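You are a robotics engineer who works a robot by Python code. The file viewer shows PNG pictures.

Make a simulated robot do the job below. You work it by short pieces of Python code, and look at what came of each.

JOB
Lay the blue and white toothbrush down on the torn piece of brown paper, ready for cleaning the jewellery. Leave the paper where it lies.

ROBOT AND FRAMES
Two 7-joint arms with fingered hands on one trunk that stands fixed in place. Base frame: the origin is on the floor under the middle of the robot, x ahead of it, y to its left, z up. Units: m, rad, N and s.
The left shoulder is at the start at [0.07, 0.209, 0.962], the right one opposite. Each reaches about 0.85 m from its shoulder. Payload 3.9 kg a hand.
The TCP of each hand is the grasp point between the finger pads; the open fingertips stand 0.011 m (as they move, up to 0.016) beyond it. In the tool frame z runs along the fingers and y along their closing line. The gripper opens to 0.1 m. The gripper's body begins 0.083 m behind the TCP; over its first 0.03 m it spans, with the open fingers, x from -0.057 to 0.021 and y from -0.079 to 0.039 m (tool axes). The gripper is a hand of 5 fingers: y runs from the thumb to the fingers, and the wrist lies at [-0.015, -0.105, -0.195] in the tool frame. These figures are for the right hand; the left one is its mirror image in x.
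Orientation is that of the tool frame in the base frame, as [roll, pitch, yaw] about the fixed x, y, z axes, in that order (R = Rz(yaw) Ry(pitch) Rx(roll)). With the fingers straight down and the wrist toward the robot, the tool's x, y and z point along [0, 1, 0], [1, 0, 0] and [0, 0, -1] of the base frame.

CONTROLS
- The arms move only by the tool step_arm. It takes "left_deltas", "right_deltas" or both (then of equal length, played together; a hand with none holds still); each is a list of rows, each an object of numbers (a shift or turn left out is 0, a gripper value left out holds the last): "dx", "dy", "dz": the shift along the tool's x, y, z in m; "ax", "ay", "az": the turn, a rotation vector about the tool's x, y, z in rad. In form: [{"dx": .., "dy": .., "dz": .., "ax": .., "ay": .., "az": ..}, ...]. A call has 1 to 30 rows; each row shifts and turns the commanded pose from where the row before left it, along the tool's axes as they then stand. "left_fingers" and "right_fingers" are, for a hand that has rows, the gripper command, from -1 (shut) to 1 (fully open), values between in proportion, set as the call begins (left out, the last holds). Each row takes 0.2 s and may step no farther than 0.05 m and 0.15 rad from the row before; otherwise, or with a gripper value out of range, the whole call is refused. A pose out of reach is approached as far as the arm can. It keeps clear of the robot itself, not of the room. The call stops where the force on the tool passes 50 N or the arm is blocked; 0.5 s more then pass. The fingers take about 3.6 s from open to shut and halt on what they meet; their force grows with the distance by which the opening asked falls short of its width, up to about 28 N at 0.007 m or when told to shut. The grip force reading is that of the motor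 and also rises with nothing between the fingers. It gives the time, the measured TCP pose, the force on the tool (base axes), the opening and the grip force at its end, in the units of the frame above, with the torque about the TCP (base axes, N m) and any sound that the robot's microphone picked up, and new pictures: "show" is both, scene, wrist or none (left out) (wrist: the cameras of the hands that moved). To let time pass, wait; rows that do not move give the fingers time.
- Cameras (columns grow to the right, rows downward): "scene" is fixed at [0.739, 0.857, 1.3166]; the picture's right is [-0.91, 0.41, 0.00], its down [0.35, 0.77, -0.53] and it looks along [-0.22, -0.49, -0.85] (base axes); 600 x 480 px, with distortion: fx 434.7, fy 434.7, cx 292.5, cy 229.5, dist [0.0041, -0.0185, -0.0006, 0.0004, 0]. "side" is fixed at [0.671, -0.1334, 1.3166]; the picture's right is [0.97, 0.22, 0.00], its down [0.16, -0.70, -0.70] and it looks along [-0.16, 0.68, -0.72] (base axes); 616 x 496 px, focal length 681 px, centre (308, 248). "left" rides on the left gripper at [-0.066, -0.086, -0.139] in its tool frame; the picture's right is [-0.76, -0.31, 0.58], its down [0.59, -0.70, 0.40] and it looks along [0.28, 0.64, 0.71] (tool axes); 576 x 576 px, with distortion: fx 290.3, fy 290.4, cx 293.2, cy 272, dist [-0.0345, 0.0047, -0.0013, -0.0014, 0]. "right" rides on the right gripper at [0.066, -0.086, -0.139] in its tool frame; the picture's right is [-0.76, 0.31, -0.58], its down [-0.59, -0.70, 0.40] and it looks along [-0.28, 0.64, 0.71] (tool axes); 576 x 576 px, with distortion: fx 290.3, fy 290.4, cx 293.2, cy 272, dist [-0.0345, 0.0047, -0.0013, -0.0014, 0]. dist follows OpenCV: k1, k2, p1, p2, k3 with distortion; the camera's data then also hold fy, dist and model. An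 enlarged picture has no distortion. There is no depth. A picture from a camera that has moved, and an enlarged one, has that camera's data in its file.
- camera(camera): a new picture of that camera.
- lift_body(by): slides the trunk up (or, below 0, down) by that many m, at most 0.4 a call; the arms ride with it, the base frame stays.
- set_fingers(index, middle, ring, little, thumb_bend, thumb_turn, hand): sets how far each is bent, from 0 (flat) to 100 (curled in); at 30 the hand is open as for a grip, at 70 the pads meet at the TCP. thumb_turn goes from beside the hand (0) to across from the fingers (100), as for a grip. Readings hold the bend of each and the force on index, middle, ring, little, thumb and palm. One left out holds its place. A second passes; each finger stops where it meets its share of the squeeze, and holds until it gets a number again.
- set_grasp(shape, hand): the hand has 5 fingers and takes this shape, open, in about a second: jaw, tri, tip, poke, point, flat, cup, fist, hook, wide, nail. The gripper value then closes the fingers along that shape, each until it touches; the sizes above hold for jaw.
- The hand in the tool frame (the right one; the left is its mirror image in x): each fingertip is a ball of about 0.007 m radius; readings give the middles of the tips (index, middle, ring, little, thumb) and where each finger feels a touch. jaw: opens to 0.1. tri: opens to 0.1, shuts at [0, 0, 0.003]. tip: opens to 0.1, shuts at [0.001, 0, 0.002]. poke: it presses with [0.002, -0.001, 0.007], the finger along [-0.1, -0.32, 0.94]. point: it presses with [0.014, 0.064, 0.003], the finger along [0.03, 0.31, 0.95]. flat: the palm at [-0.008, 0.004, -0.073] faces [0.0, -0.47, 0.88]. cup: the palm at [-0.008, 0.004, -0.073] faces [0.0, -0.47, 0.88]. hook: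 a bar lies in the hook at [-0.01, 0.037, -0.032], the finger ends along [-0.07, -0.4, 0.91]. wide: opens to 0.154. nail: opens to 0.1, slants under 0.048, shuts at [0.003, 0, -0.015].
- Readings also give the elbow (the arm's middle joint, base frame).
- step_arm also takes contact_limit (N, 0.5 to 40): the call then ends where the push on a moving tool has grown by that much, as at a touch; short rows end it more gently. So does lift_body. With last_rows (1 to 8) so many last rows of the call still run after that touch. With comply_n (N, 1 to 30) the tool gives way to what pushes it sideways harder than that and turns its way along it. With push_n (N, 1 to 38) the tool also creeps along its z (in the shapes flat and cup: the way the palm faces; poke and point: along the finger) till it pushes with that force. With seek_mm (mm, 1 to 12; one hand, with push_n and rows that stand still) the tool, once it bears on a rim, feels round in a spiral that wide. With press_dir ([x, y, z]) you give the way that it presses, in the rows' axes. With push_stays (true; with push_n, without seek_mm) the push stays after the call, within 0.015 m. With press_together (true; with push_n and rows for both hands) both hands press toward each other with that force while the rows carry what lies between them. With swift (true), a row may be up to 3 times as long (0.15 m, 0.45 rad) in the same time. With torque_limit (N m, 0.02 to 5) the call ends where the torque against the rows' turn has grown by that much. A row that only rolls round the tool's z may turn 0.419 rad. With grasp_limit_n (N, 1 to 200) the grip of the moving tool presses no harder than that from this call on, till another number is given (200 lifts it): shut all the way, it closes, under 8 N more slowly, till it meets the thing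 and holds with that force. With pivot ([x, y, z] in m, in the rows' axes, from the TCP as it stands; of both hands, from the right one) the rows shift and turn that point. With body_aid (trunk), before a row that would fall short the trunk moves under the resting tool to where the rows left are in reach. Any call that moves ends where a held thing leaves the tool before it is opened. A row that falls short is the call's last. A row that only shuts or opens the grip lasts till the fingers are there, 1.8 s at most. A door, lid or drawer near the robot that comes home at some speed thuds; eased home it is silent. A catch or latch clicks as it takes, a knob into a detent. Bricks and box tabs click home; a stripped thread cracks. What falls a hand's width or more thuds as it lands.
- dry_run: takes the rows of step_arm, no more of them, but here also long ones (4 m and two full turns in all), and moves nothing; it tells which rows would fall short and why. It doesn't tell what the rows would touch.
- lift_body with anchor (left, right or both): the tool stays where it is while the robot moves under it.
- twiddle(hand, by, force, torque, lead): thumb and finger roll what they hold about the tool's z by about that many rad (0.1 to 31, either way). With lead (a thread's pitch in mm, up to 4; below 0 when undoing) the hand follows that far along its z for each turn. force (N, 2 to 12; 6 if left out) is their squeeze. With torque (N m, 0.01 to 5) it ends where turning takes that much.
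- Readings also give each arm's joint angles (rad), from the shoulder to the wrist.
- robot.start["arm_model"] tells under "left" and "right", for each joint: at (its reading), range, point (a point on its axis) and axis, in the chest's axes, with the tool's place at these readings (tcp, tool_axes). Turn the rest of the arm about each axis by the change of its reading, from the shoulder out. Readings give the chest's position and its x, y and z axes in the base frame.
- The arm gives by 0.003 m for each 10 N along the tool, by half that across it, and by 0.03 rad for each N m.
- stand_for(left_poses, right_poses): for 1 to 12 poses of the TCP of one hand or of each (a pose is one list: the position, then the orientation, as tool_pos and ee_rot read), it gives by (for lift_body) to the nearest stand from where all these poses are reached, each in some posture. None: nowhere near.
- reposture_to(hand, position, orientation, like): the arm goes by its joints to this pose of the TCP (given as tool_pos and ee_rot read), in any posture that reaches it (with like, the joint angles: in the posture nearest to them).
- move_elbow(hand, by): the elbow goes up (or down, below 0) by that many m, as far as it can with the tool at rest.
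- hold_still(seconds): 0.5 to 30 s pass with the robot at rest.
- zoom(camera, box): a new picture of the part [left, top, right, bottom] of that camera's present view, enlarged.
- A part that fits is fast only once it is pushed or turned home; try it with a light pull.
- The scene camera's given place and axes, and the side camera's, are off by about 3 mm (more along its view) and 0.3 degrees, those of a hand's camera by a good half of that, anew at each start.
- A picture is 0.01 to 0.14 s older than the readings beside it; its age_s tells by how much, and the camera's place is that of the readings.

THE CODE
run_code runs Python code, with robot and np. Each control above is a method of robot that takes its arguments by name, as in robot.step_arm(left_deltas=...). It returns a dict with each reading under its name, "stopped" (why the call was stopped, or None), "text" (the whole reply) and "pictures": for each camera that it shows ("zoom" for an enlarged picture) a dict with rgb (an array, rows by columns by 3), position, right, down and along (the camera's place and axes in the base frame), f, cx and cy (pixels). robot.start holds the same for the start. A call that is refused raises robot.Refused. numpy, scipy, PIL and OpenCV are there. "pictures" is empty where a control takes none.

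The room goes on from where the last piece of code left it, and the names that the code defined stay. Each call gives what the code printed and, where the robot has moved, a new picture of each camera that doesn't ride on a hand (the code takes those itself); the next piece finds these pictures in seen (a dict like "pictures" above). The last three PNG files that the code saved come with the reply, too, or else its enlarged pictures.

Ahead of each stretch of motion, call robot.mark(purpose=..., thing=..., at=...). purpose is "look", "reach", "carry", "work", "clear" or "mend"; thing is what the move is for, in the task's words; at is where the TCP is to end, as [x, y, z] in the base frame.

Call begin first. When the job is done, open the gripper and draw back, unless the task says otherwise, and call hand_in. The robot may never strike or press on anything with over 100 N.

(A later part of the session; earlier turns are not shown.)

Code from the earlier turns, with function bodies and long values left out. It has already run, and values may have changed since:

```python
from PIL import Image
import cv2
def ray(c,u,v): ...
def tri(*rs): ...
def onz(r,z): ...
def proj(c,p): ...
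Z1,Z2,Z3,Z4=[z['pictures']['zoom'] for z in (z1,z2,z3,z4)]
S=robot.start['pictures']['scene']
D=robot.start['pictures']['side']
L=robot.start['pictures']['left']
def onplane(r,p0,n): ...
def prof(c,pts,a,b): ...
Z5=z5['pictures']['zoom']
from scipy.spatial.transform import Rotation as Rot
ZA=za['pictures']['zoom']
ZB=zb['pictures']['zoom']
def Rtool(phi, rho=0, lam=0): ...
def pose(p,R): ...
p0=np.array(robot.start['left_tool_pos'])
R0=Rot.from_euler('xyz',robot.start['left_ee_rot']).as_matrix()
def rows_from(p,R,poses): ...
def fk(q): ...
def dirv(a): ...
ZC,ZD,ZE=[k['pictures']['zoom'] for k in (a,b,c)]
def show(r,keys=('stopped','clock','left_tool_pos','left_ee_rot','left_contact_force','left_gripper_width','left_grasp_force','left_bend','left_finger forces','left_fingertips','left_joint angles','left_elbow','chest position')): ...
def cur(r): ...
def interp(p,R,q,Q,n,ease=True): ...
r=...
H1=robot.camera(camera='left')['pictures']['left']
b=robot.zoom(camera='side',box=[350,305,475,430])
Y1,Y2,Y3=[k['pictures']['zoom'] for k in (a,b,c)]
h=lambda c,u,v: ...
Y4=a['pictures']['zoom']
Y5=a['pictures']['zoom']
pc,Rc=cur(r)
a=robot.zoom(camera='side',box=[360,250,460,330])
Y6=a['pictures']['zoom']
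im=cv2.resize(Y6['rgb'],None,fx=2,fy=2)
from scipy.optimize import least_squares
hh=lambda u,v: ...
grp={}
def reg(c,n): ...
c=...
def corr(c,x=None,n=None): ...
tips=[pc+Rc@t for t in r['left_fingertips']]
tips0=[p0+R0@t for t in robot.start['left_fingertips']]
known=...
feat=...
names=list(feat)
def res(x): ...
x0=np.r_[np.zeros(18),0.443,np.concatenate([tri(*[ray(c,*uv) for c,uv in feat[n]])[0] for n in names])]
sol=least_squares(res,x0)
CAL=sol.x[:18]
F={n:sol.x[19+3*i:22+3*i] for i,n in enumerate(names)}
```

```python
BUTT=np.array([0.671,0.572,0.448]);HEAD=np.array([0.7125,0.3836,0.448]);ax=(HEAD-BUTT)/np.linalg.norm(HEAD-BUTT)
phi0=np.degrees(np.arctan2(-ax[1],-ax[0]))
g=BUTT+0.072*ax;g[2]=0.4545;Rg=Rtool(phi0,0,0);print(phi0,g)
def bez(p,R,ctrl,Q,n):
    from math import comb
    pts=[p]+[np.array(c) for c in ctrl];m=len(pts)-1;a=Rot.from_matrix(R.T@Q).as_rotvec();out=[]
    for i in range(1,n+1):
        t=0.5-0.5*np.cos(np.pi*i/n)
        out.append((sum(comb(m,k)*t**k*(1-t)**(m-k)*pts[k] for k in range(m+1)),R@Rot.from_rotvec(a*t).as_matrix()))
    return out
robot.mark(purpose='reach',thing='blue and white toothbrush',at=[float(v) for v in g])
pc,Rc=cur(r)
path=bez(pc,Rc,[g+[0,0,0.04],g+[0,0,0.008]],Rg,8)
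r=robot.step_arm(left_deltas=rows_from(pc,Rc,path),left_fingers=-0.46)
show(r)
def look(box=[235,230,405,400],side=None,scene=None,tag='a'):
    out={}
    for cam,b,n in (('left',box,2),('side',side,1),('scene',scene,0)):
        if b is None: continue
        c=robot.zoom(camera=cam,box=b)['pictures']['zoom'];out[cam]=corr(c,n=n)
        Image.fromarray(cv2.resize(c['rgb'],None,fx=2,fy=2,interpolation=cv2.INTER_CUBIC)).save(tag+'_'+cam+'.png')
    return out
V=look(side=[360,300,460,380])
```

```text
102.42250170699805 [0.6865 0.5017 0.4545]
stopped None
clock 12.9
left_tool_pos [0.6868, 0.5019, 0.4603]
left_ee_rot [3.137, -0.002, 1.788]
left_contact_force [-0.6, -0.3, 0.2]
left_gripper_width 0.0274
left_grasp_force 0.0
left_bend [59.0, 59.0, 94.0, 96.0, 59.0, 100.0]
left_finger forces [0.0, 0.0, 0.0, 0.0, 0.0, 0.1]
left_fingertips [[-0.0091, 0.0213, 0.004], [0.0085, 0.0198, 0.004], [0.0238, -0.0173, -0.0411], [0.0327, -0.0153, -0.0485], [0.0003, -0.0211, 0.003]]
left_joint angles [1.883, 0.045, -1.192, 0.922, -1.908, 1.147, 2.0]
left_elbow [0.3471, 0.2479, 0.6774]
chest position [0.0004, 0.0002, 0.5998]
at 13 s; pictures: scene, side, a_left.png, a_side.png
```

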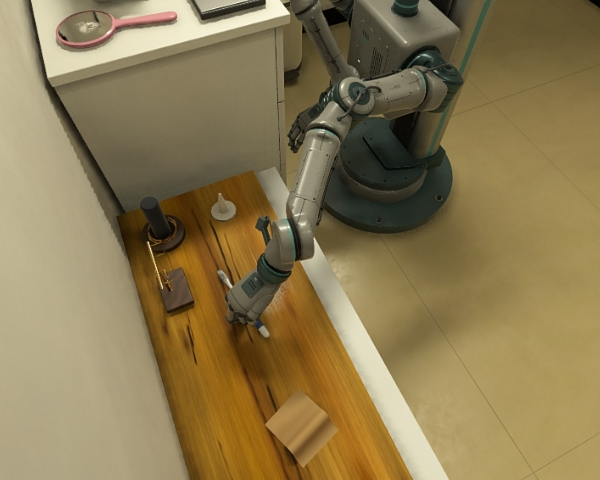

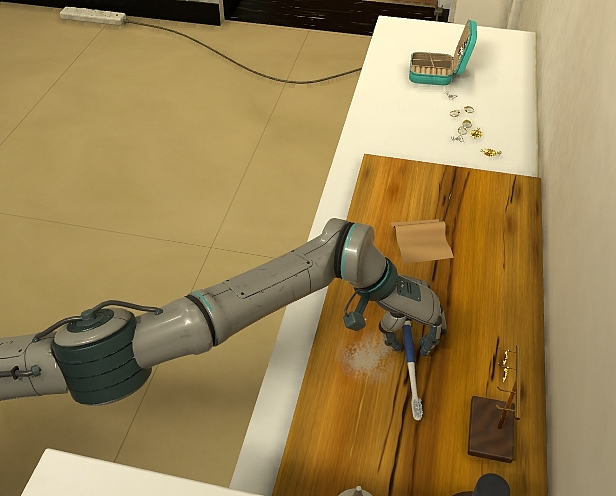

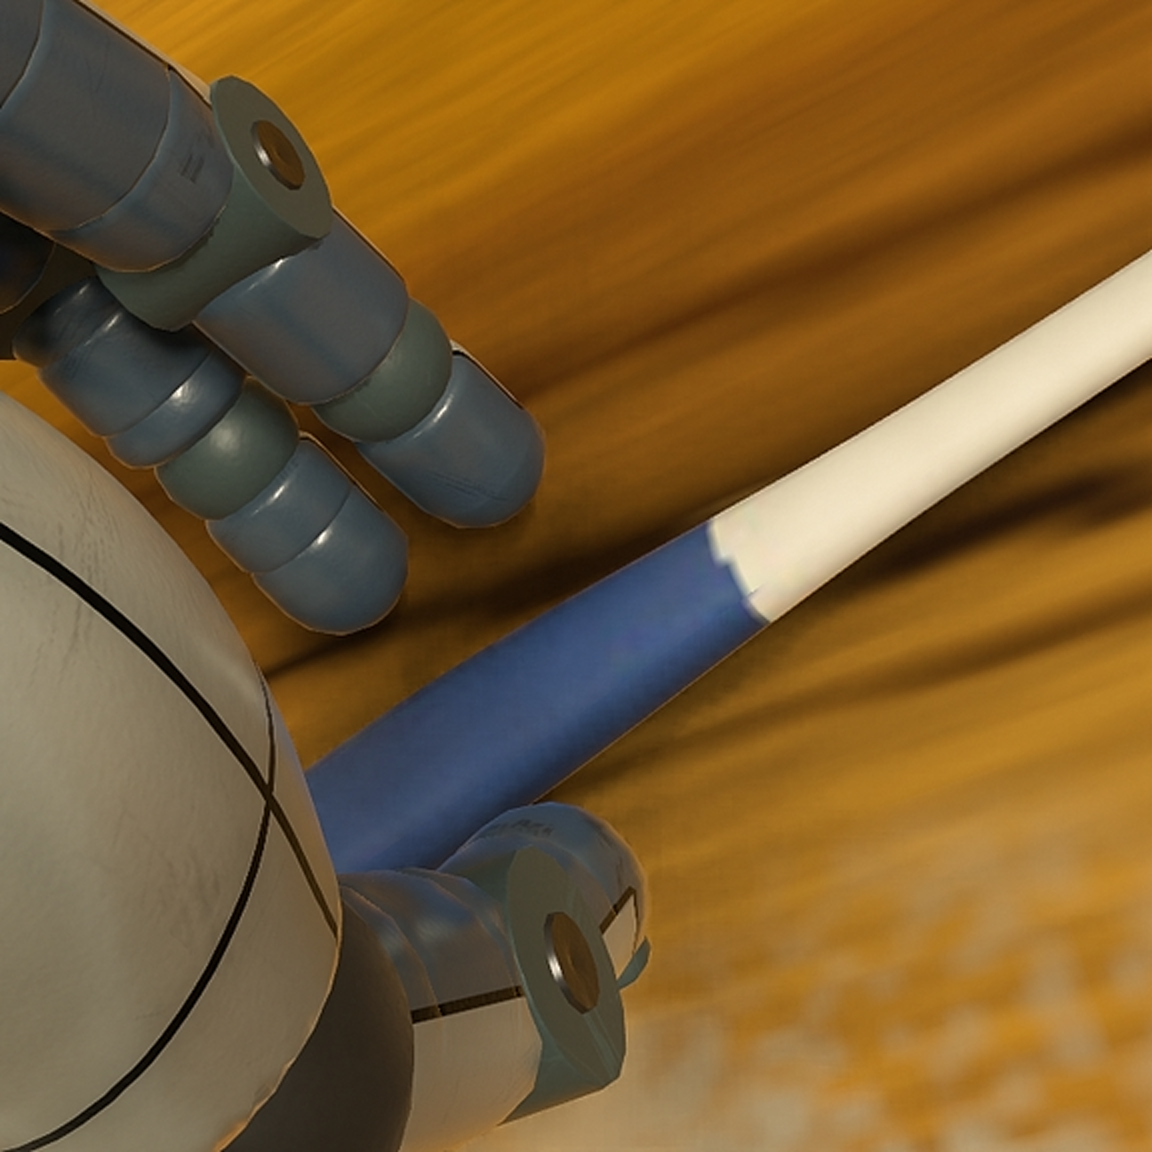

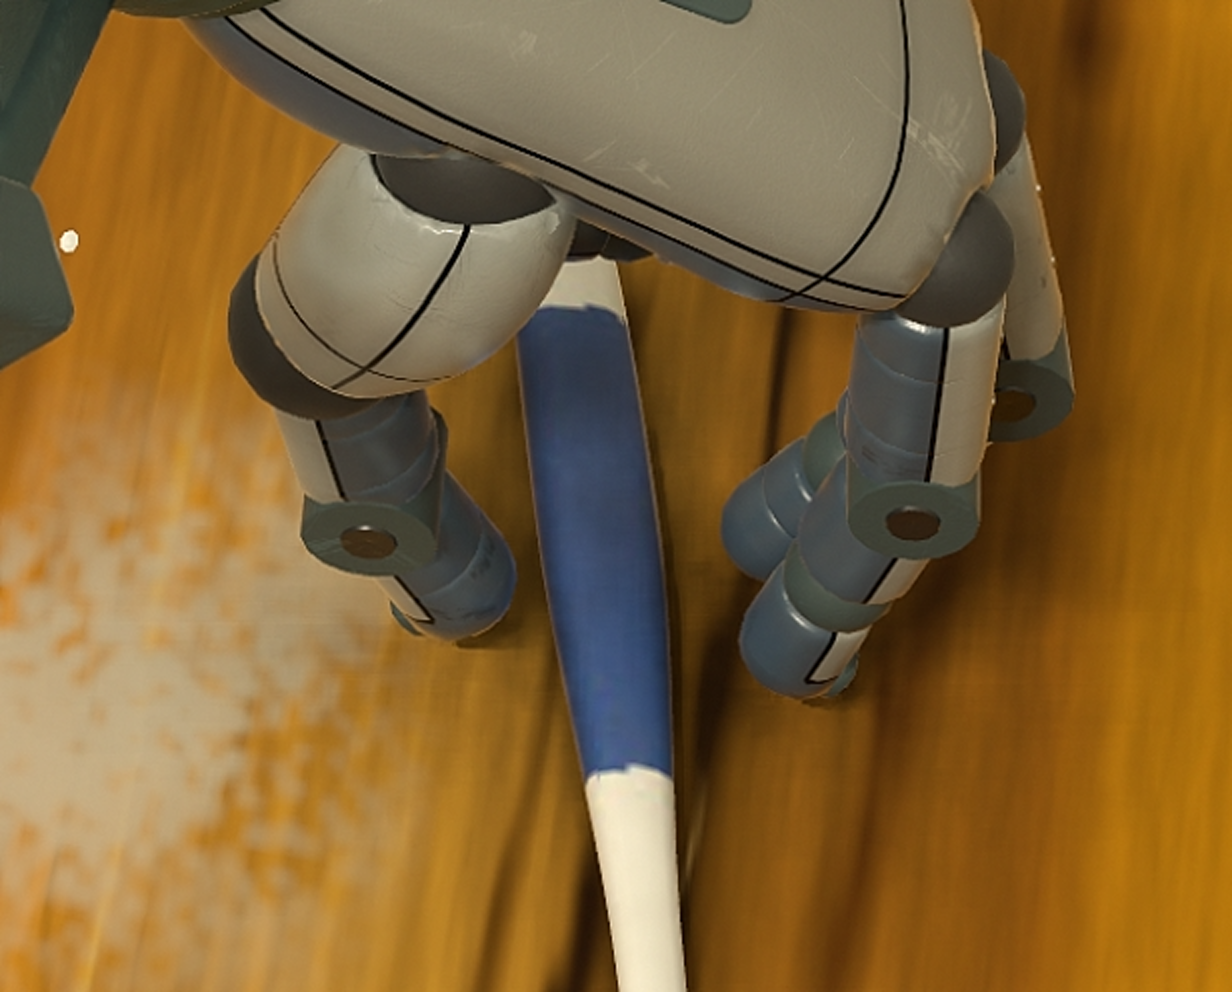

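```python
pc,Rc=cur(r)
tg=pc+Rg@[0,-0.0018,0]
path=[(pc+Rg@[0,-0.001,0.002],Rg),(tg+[0,0,-0.004],Rg),(tg+[0,0,-0.0055],Rg),(tg+[0,0,-0.007],Rg),(tg+[0,0,-0.0085],Rg),(tg+[0,0,-0.010],Rg)]
r=robot.step_arm(left_deltas=rows_from(pc,Rc,path),contact_limit=2.5)
show(r)
if r['stopped'] is not None:
    r=robot.step_arm(left_deltas=[{}],left_fingers=-1,grasp_limit_n=6,push_n=3)
    print(r['text'])
V=look(side=[360,300,460,380])
```

```text
stopped stopped in row 6 (left hand): the force on the tool changed by as much as was asked; the commanded pose now lies on the row's line, as far along as the tool got
clock 14.5
left_tool_pos [0.6842, 0.5008, 0.4568]
left_ee_rot [-3.139, 0.004, 1.788]
left_contact_force [-0.1, -0.8, -0.5]
left_gripper_width 0.0276
left_grasp_force 0.0
left_bend [59.0, 59.0, 94.0, 96.0, 59.0, 100.0]
left_finger forces [0.0, 0.0, 0.0, 0.0, 0.0, 0.1]
left_fingertips [[-0.0091, 0.0213, 0.004], [0.0085, 0.0198, 0.004], [0.0238, -0.0173, -0.0411], [0.0327, -0.0153, -0.0485], [0.0003, -0.0211, 0.003]]
left_joint angles [1.883, 0.044, -1.187, 0.935, -1.902, 1.148, 1.99]
left_elbow [0.3471, 0.2479, 0.6774]
chest position [0.0004, 0.0001, 0.5998]
clock: 16.4
left_tool_pos: [0.684, 0.5007, 0.4565]
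left_ee_rot: [-3.14, 0.004, 1.786]
left_contact_force: [0.4, -0.7, 3.8]
left_wrist_torque: [0.03, -0.03, -0.02]
left_gripper_width: 0.0143
left_grasp_force: 6.3
left_shape: tri
left_bend: [67.0, 66.0, 96.0, 99.0, 65.0, 100.0]
left_finger forces: [0.7, 5.0, 0.0, 0.1, 4.7, 0.0]
left_fingertips: [[-0.0077, 0.0131, 0.0041], [0.009, 0.0126, 0.0043], [0.0226, -0.0181, -0.046], [0.0317, -0.017, -0.0554], [0.0004, -0.0108, 0.0026]]
left_touch: [[-0.0077, 0.0069, 0.0062], [0.0098, 0.0097, 0.0079], -, -, [0.0004, -0.0058, 0.0041]]
left_joint angles: [1.883, 0.044, -1.185, 0.937, -1.901, 1.147, 1.986]
left_elbow: [0.3471, 0.2479, 0.6774]
right_tool_pos: [0.2997, 0.0002, 0.2986]
right_ee_rot: [-3.141, 0.001, 1.568]
right_contact_force: [-0.2, -0.7, -0.3]
right_wrist_torque: [-0.02, -0.06, 0.0]
right_gripper_width: 0.0999
right_grasp_force: 0.0
right_shape: jaw
right_bend: [30.0, 30.0, 30.0, 30.0, 30.0, 98.0]
right_finger forces: [0.0, 0.0, 0.0, 0.0, 0.1, 0.0]
right_fingertips: [[0.0066, 0.0552, 0.0004], [-0.0108, 0.057, 0.0041], [-0.0283, 0.0578, -0.0002], [-0.044, 0.0533, -0.0205], [0.0002, -0.058, 0.0027]]
right_joint angles: [2.309, -0.063, 0.873, 2.51, 0.663, 1.297, -0.829]
right_elbow: [0.2957, -0.169, 0.7801]
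left joints allow a turn about the tool's z of: [0.524, -0.698]
trunk travel left (down, up): [-0.241, 0.599]
chest position: [0.0002, -0.0, 0.5998]
chest axes: [[1.0, 0.0, 0.0005], [0.0, 1.0, 0.0003], [-0.0005, -0.0003, 1.0]]
at 16 s; pictures: scene, side, a_left.png, a_side.png
```

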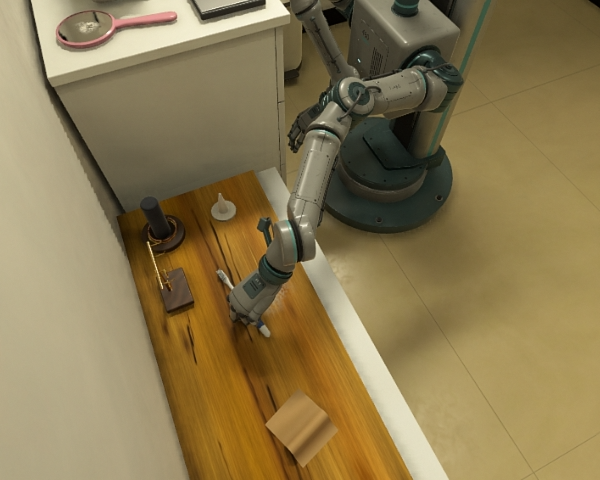

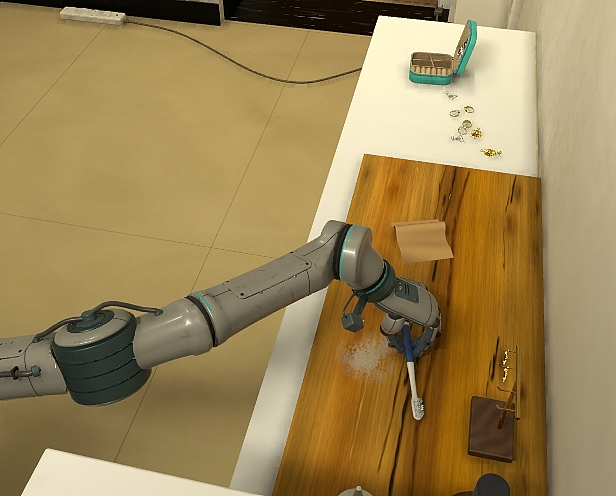

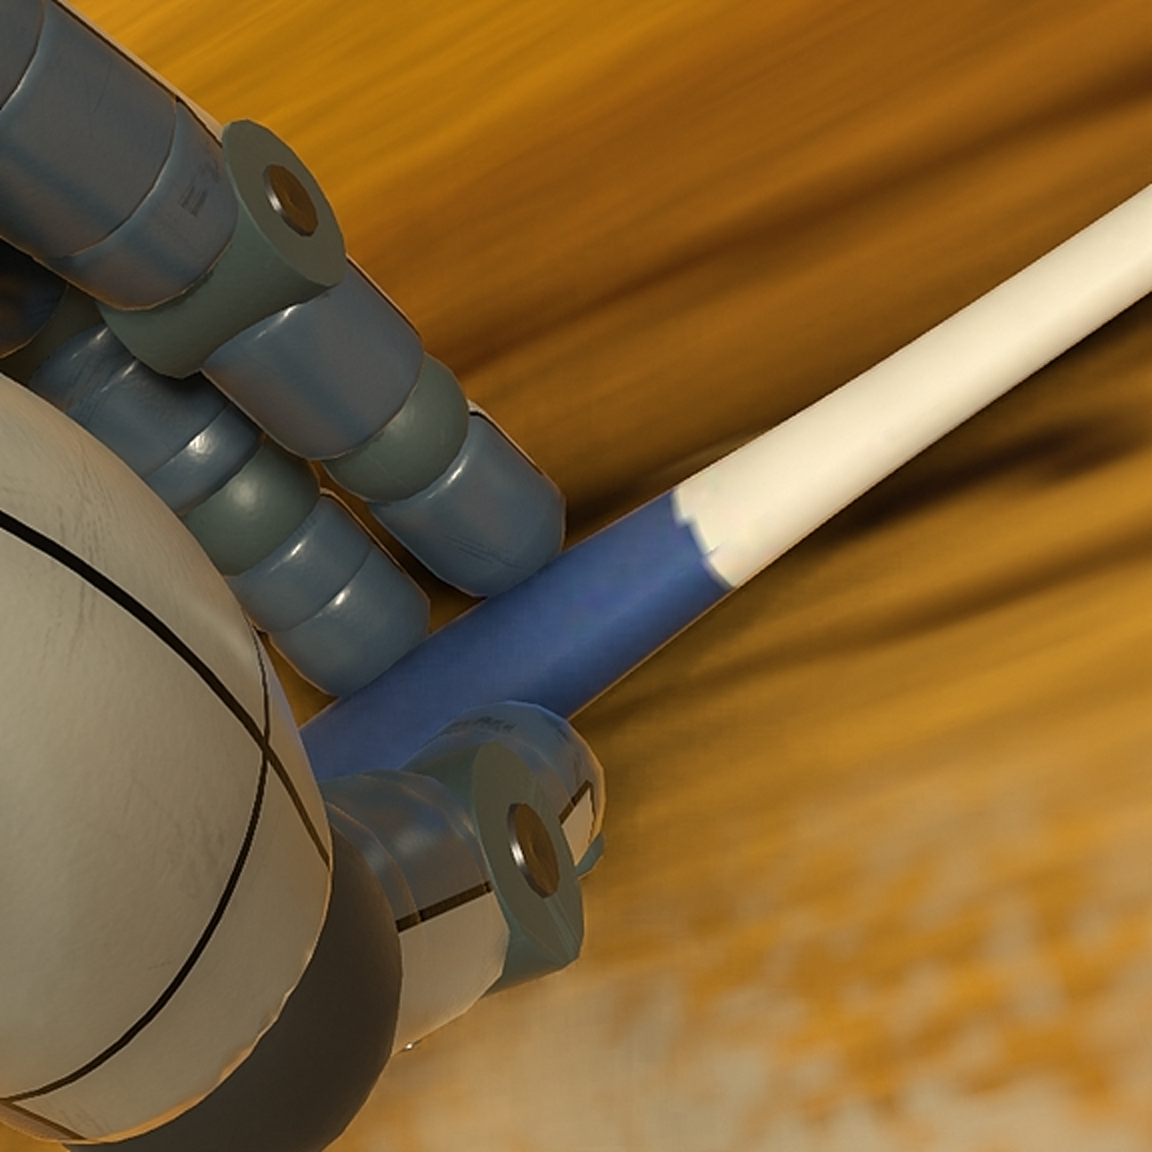

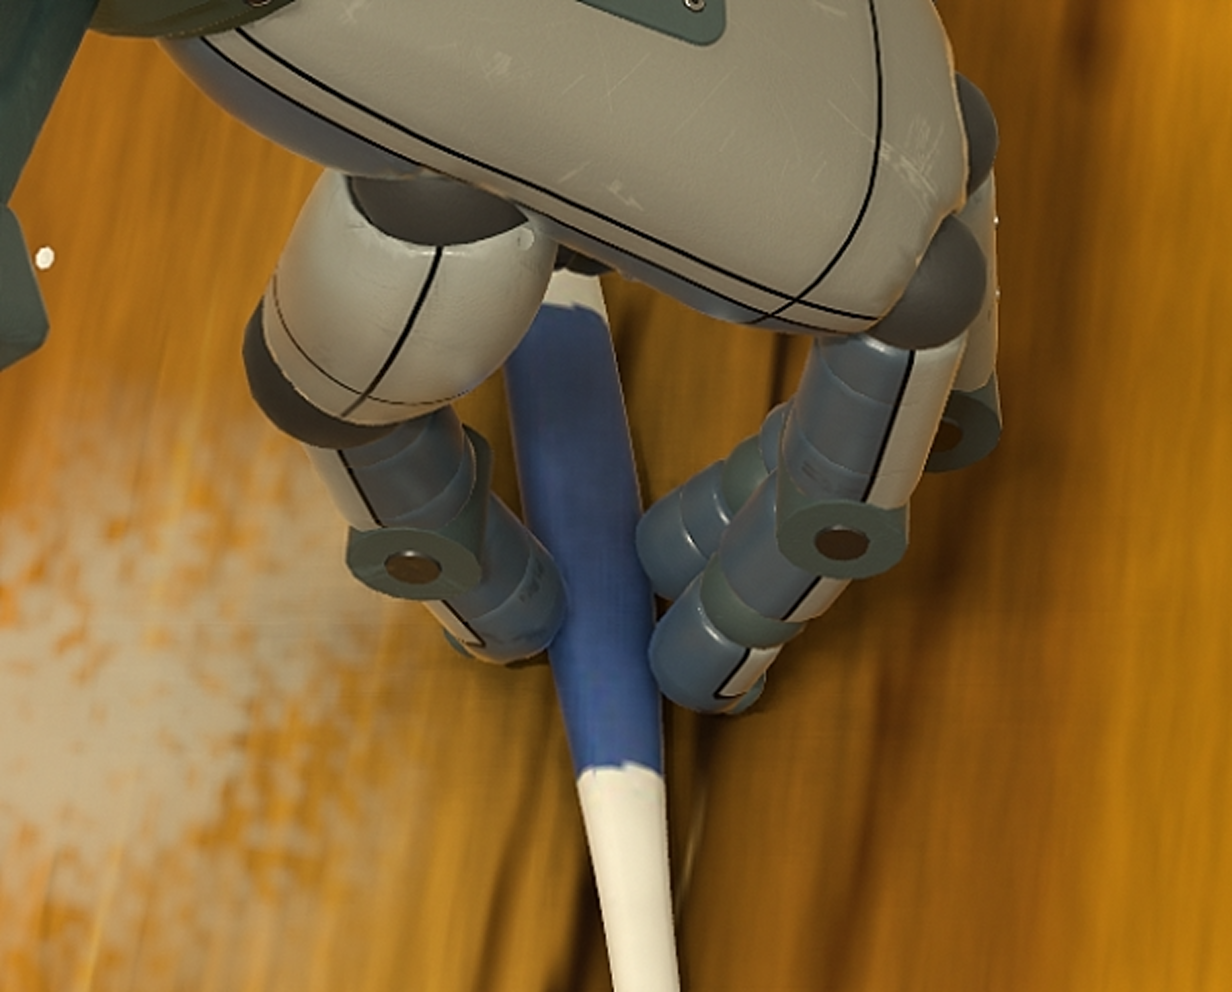

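```python
robot.mark(purpose='carry',thing='blue and white toothbrush',at=[0.668,0.748,0.472])
pc,Rc=cur(r)
path=[(pc+[0,0,z],Rg) for z in (0.003,0.008,0.014,0.02)]
r=robot.step_arm(left_deltas=rows_from(pc,Rc,path))
show(r);print(r.get('left_touch'))
V=look(box=[235,130,515,410],side=[350,300,480,430])
```

```text
stopped stopped in row 4 (left hand): the held thing left the tool; the commanded pose is now the measured one
clock 17.8
left_tool_pos [0.6835, 0.5014, 0.4751]
left_ee_rot [-3.139, 0.004, 1.788]
left_contact_force [0.2, 0.4, 0.2]
left_gripper_width 0.0035
left_grasp_force 0.0
left_bend [69.0, 71.0, 99.0, 100.0, 73.0, 100.0]
left_finger forces [0.2, 0.0, 0.0, 0.1, 0.0, 0.0]
left_fingertips [[-0.0083, 0.0095, 0.003], [0.0083, 0.0057, 0.0027], [0.0228, -0.0188, -0.0498], [0.0311, -0.0179, -0.0586], [-0.001, -0.0045, 0.0006]]
left_joint angles [1.904, 0.044, -1.208, 0.922, -1.93, 1.183, 2.0]
left_elbow [0.3442, 0.2503, 0.6805]
chest position [0.0004, 0.0001, 0.5998]
None
at 18 s; pictures: scene, side, a_left.png, a_side.png
```

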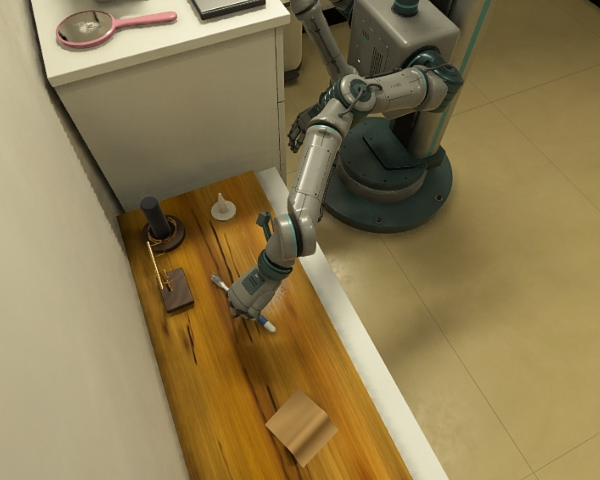

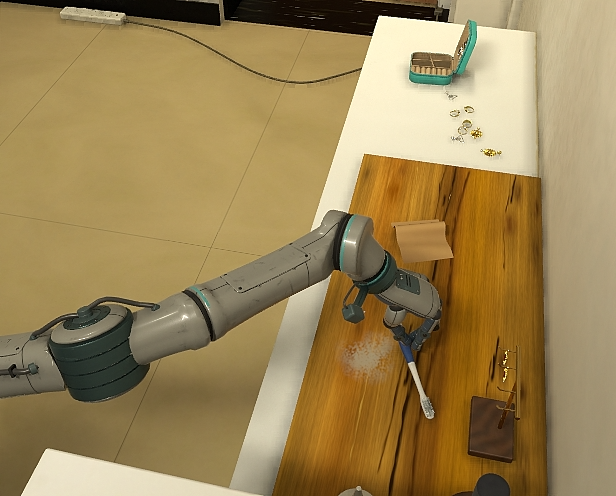

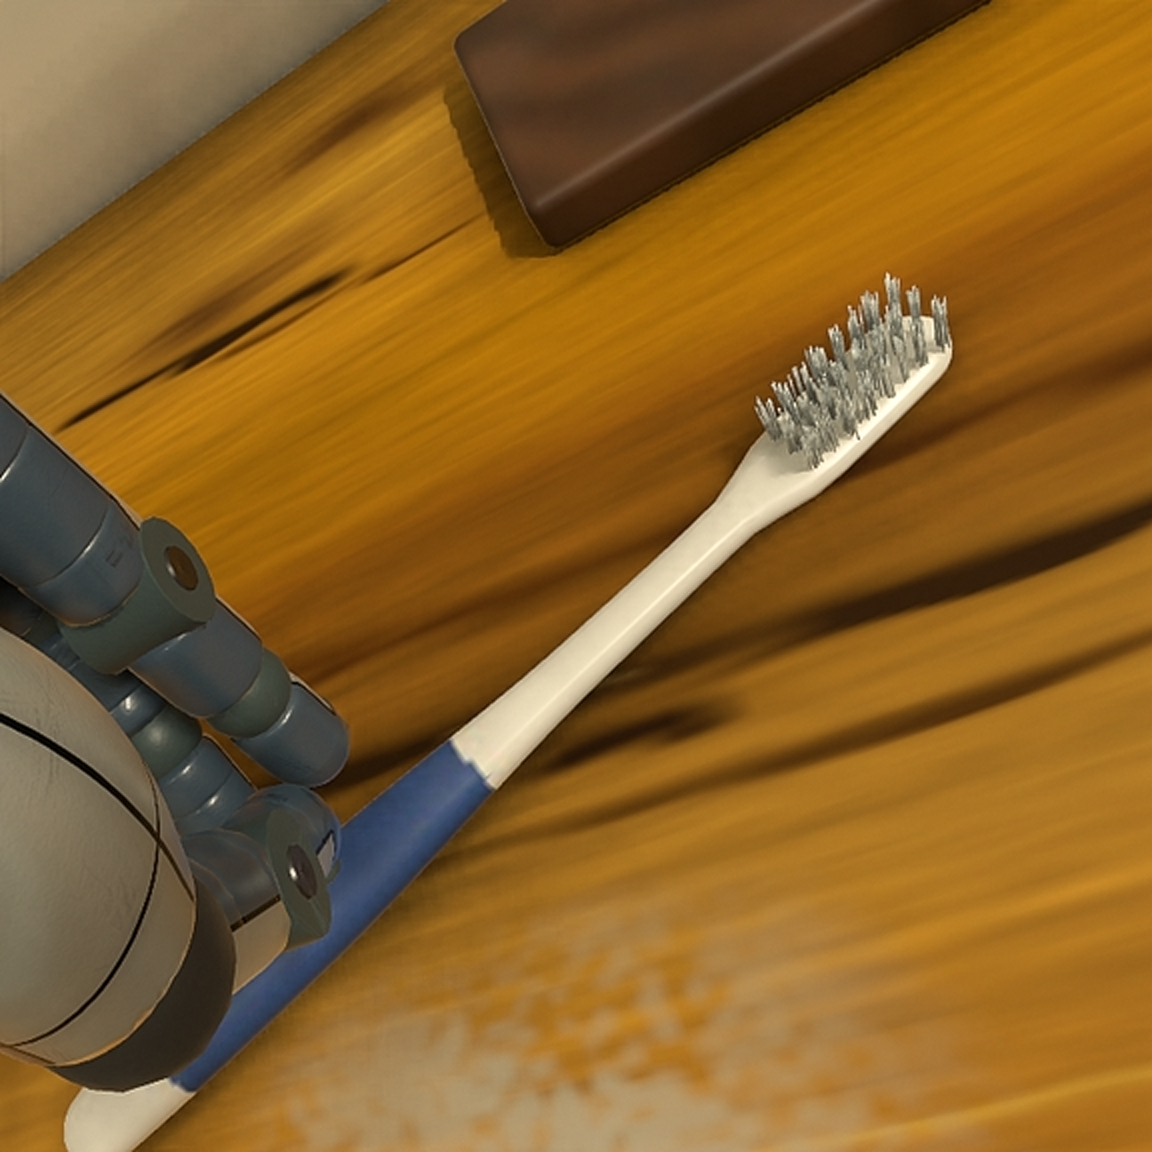

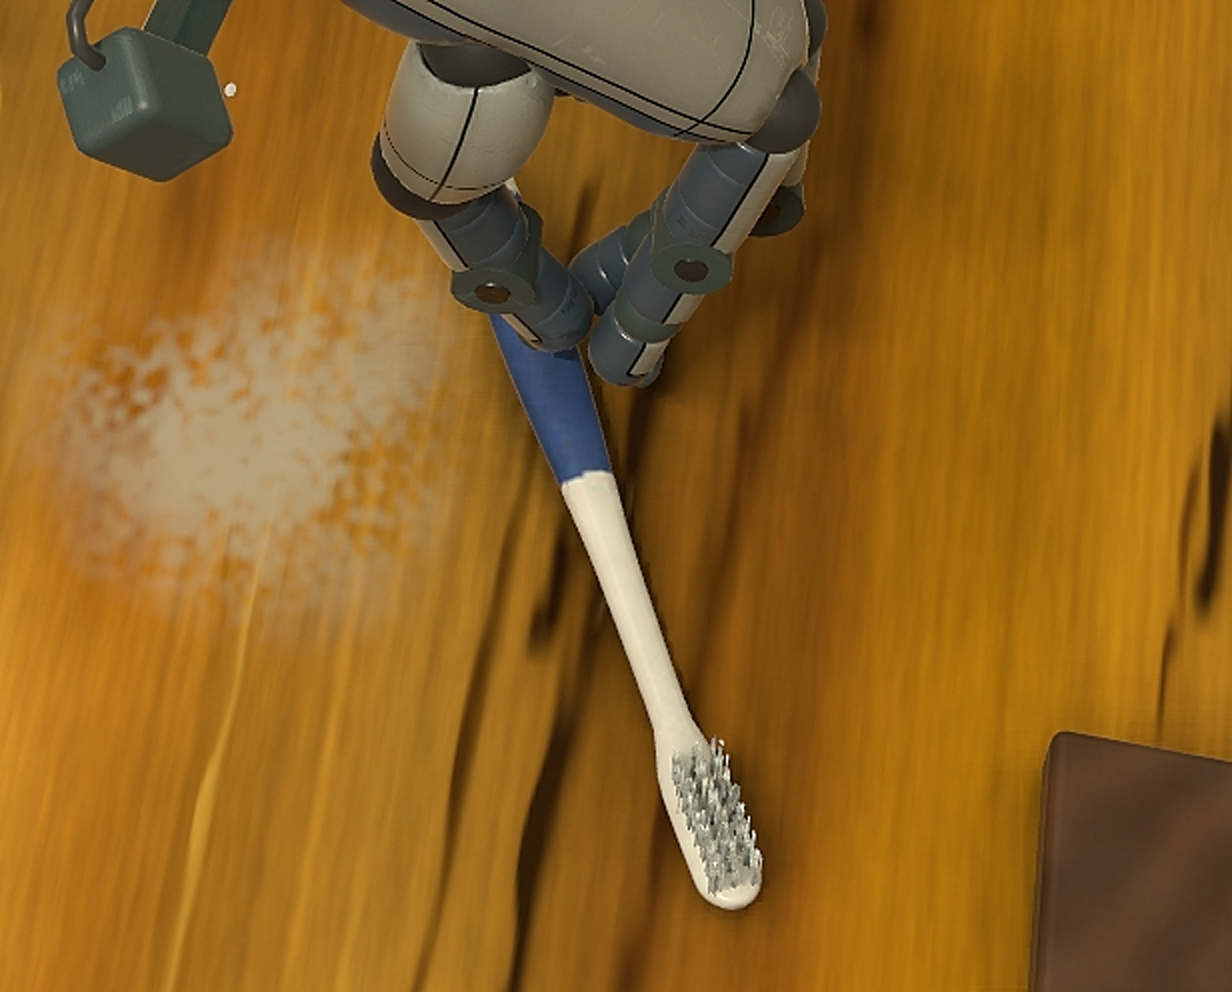

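```python
c=robot.zoom(camera='scene',box=[200,262,290,342])['pictures']['zoom'];V['scene']=corr(c,n=0)
Image.fromarray(cv2.resize(c['rgb'],None,fx=2,fy=2,interpolation=cv2.INTER_CUBIC)).save('b_scene.png')
for zc_ in (0.447,0.4485,0.450):
    print(zc_,'side',[onz(h(V['side'],*p),zc_).round(4).tolist() for p in [(551,378),(589,486),(675,722),(737,908)]])
    print(zc_,'hand',[onz(h(V['left'],*p),zc_).round(4).tolist() for p in [(103,1120),(378,857),(472,764),(735,518),(935,335)]])
```

```text
0.447 side [[0.6821, 0.5033, 0.447], [0.6928, 0.4788, 0.447], [0.7155, 0.4282, 0.447], [0.7312, 0.3906, 0.447]]
0.447 hand [[0.6555, 0.5601, 0.447], [0.6822, 0.4991, 0.447], [0.6912, 0.4794, 0.447], [0.7126, 0.4286, 0.447], [0.727, 0.3933, 0.447]]
0.4485 side [[0.6821, 0.5022, 0.4485], [0.6928, 0.4777, 0.4485], [0.7154, 0.4272, 0.4485], [0.7311, 0.3897, 0.4485]]
0.4485 hand [[0.6551, 0.5589, 0.4485], [0.6815, 0.4984, 0.4485], [0.6905, 0.4789, 0.4485], [0.7117, 0.4285, 0.4485], [0.7259, 0.3936, 0.4485]]
0.45 side [[0.6821, 0.501, 0.45], [0.6928, 0.4766, 0.45], [0.7153, 0.4262, 0.45], [0.731, 0.3887, 0.45]]
0.45 hand [[0.6548, 0.5576, 0.45], [0.6809, 0.4977, 0.45], [0.6898, 0.4784, 0.45], [0.7108, 0.4285, 0.45], [0.7249, 0.3938, 0.45]]
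at 18 s; pictures: b_scene.png
```

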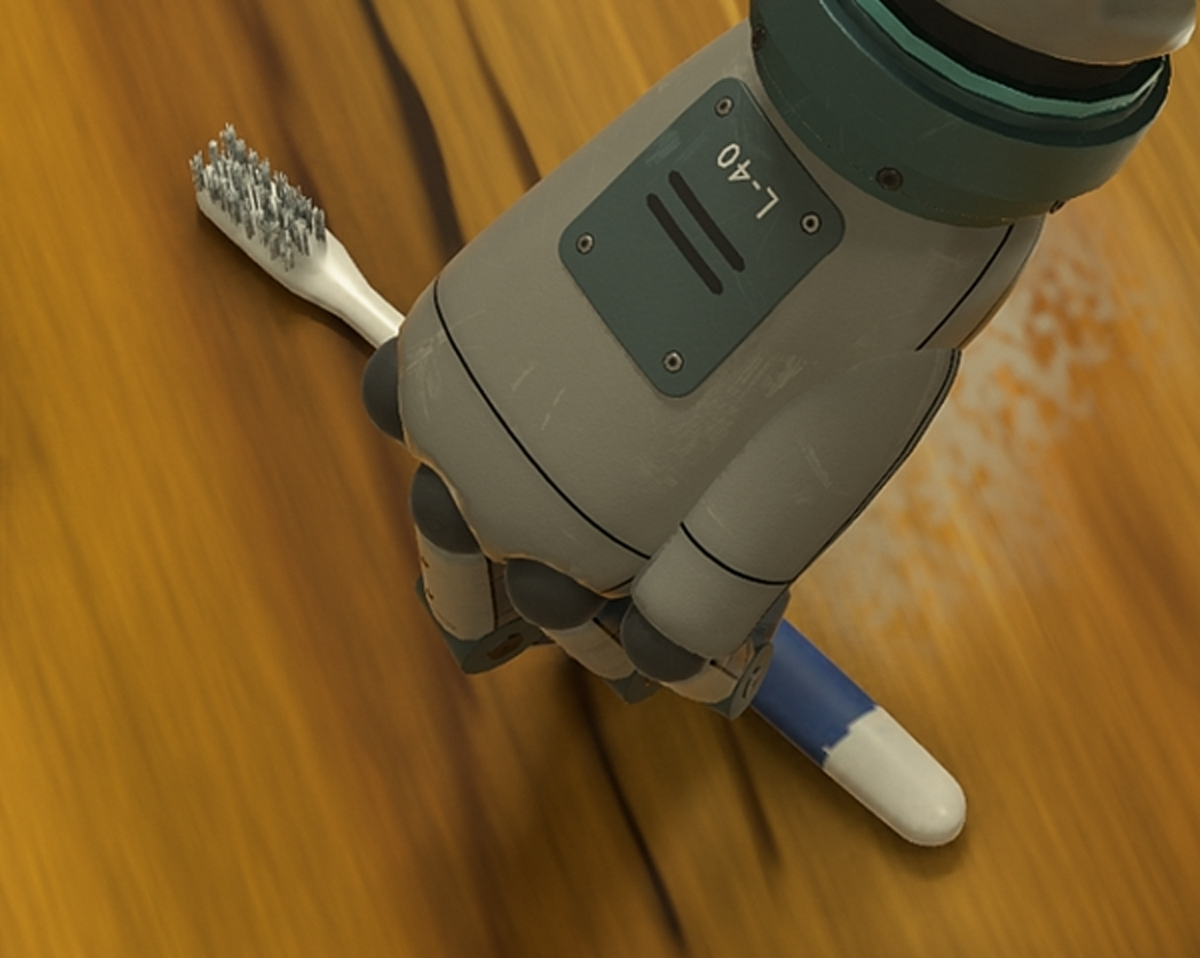

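```python
print(onz(h(V['scene'],957,838),0.449),onz(h(V['scene'],203,175),0.447))
phi0=113.4;ax=-dirv(phi0);BUTT=np.array([0.6915,0.4785,0.4485])-0.096*ax
g=BUTT+0.076*ax;Rg=Rtool(phi0);print(BUTT,g)
gt=g-Rg@[-0.003,0,0];gt[2]=0.449
robot.mark(purpose='mend',thing='blue and white toothbrush',at=[float(v) for v in gt])
r=robot.set_grasp(shape='nail',hand='left')
show(r,('stopped','left_gripper_width','left_fingertips','left_bend'))
pc,Rc=cur(r)
path=interp(pc,Rc,[gt[0],gt[1],0.463],Rg,10)
r=robot.step_arm(left_deltas=rows_from(pc,Rc,path),left_fingers=-0.48,grasp_limit_n=200)
show(r)
V=look(side=[360,300,460,380])
```

```text
[0.6535 0.5662 0.449 ] [0.7315 0.3917 0.447 ]
[0.6534 0.5666 0.4485] [0.6836 0.4969 0.4485]
stopped None
left_gripper_width 0.0966
left_fingertips [[-0.0024, 0.0534, 0.0015], [0.009, -0.0107, -0.0316], [0.0243, -0.0158, -0.0409], [0.033, -0.0167, -0.0487], [0.0001, -0.0545, 0.0045]]
left_bend [33.0, 90.0, 93.0, 96.0, 30.0, 100.0]
stopped None
clock 21.1
left_tool_pos [0.682, 0.4988, 0.4638]
left_ee_rot [3.137, 0.001, 1.978]
left_contact_force [0.2, -0.5, -0.6]
left_gripper_width 0.0251
left_grasp_force 0.0
left_bend [71.0, 91.0, 93.0, 96.0, 48.0, 100.0]
left_finger forces [0.0, 0.0, 0.0, 0.1, 0.0, 0.0]
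left_fingertips [[-0.0025, 0.0202, -0.0142], [0.0091, -0.0109, -0.0321], [0.0242, -0.0169, -0.0393], [0.033, -0.0167, -0.0487], [-0.0018, -0.0202, -0.0144]]
left_joint angles [1.866, -0.045, -1.258, 1.011, -1.906, 1.089, 2.22]
left_elbow [0.3488, 0.2218, 0.6753]
chest position [0.0004, 0.0001, 0.5998]
at 21 s; pictures: scene, side, a_left.png, a_side.png
```

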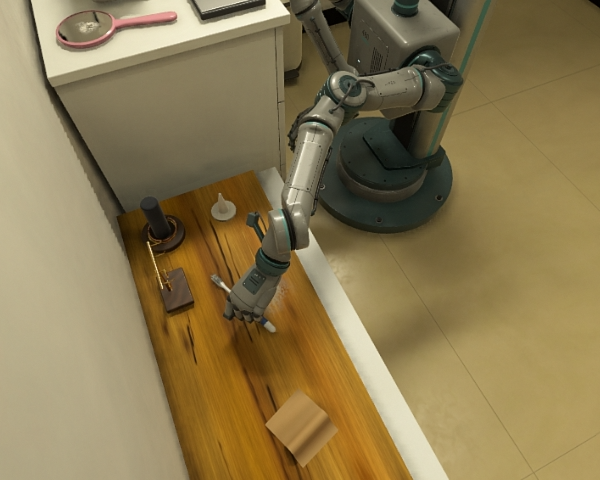

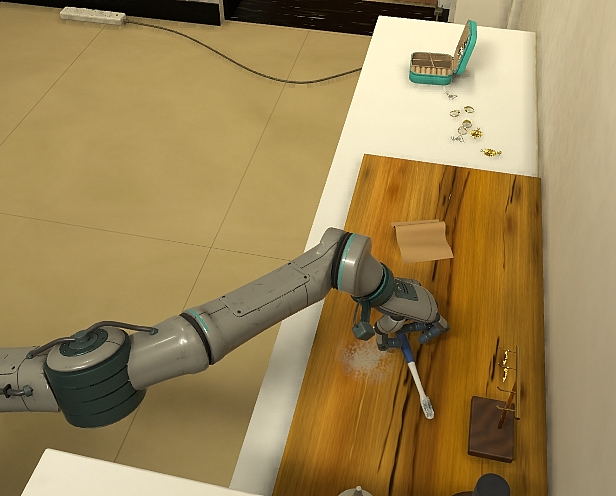

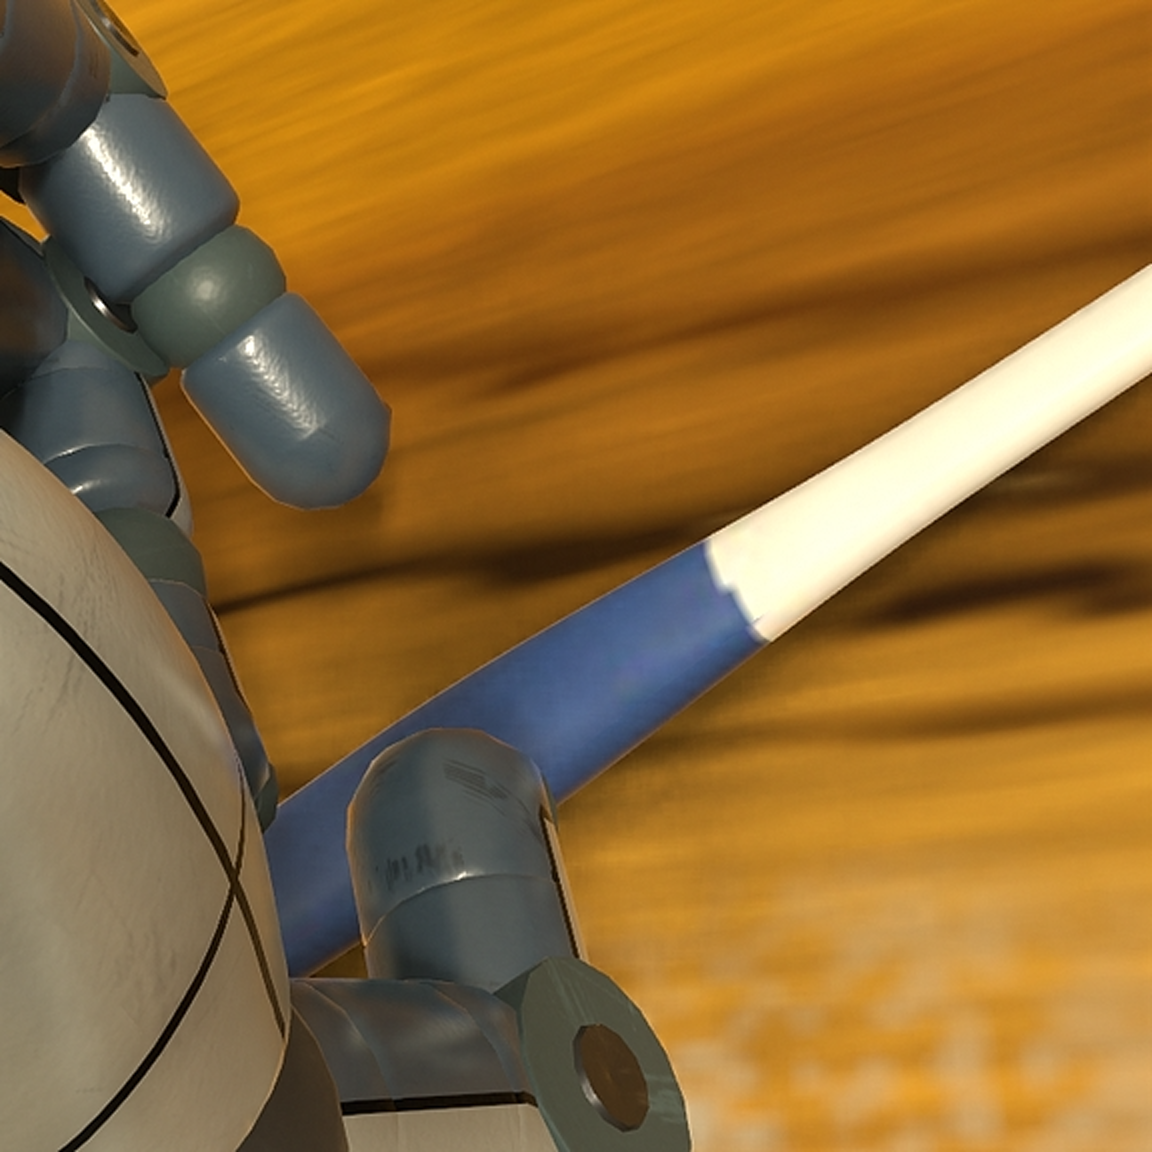

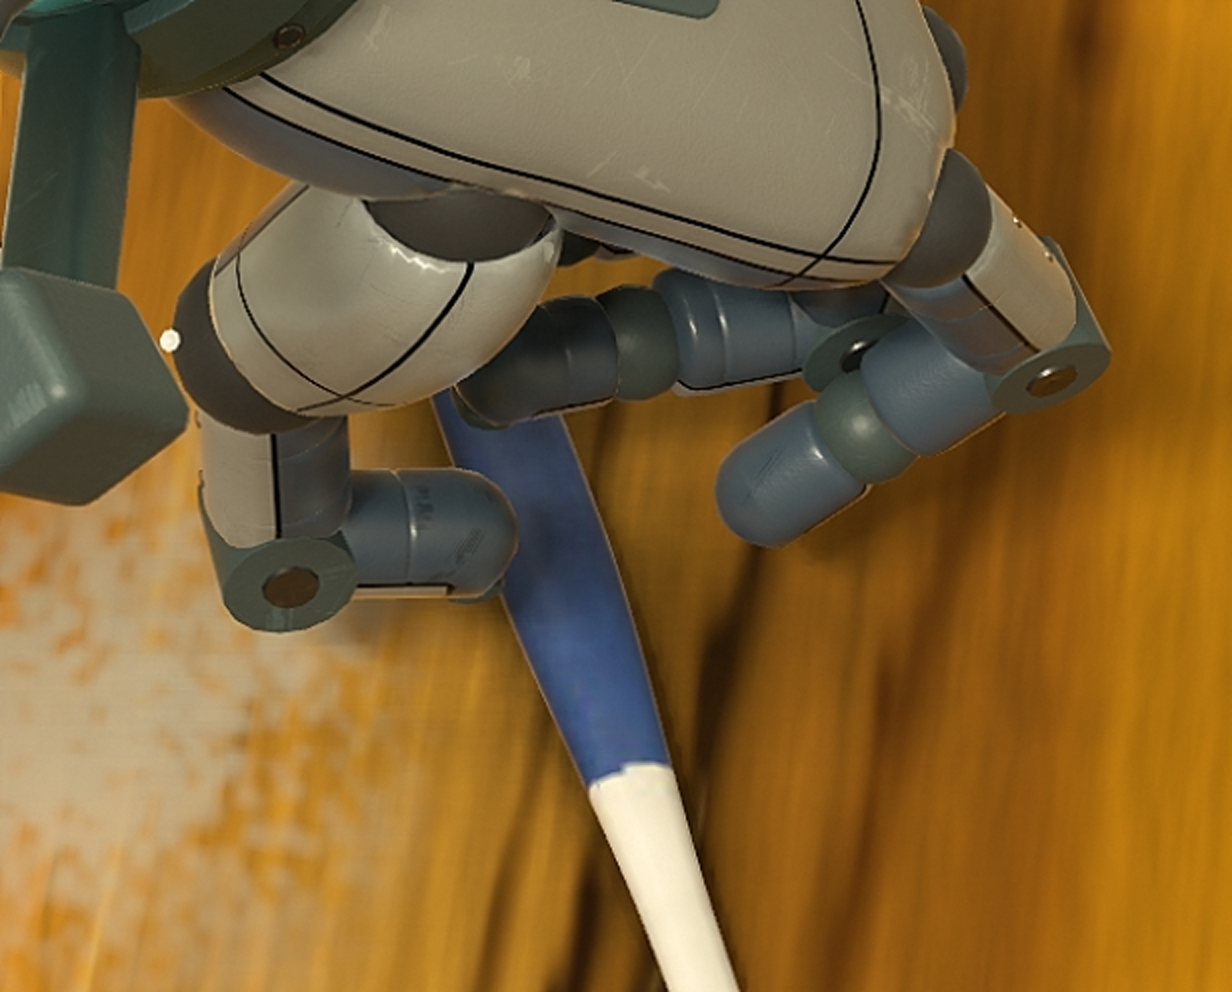

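```python
robot.mark(purpose='mend',thing='blue and white toothbrush',at=[0.682,0.4988,0.438])
r=robot.step_arm(left_deltas=[dict(dz=d) for d in (0.004,0.007,0.007,0.004)])
show(r,('stopped','left_tool_pos','left_contact_force','left_finger forces','left_touch'))
if r['stopped'] is None and max(r['left_finger forces'])<0.6:
    r=robot.step_arm(left_deltas=[{}]*5,push_n=3)
    show(r,('stopped','left_tool_pos','left_ee_rot','left_contact_force','left_finger forces','left_touch','left_fingertips'))
V=look(side=[360,300,460,380])
```

```text
stopped None
left_tool_pos [0.6833, 0.4989, 0.441]
left_contact_force [-0.9, 0.8, -0.4]
left_finger forces [0.0, 0.1, 0.0, 0.0, 0.0, 0.0]
left_touch None
stopped None
left_tool_pos [0.6824, 0.4994, 0.4391]
left_ee_rot [3.135, 0.002, 1.98]
left_contact_force [1.0, 0.6, 4.2]
left_finger forces [3.2, 0.0, 0.1, 0.1, 0.0, 0.0]
left_touch [[-0.0061, 0.0205, -0.0063], None, None, None, None]
left_fingertips [[-0.0025, 0.0202, -0.0142], [0.0091, -0.0109, -0.0321], [0.0241, -0.017, -0.0405], [0.033, -0.0167, -0.0487], [-0.0023, -0.0206, -0.0151]]
at 24 s; pictures: scene, side, a_left.png, a_side.png
```

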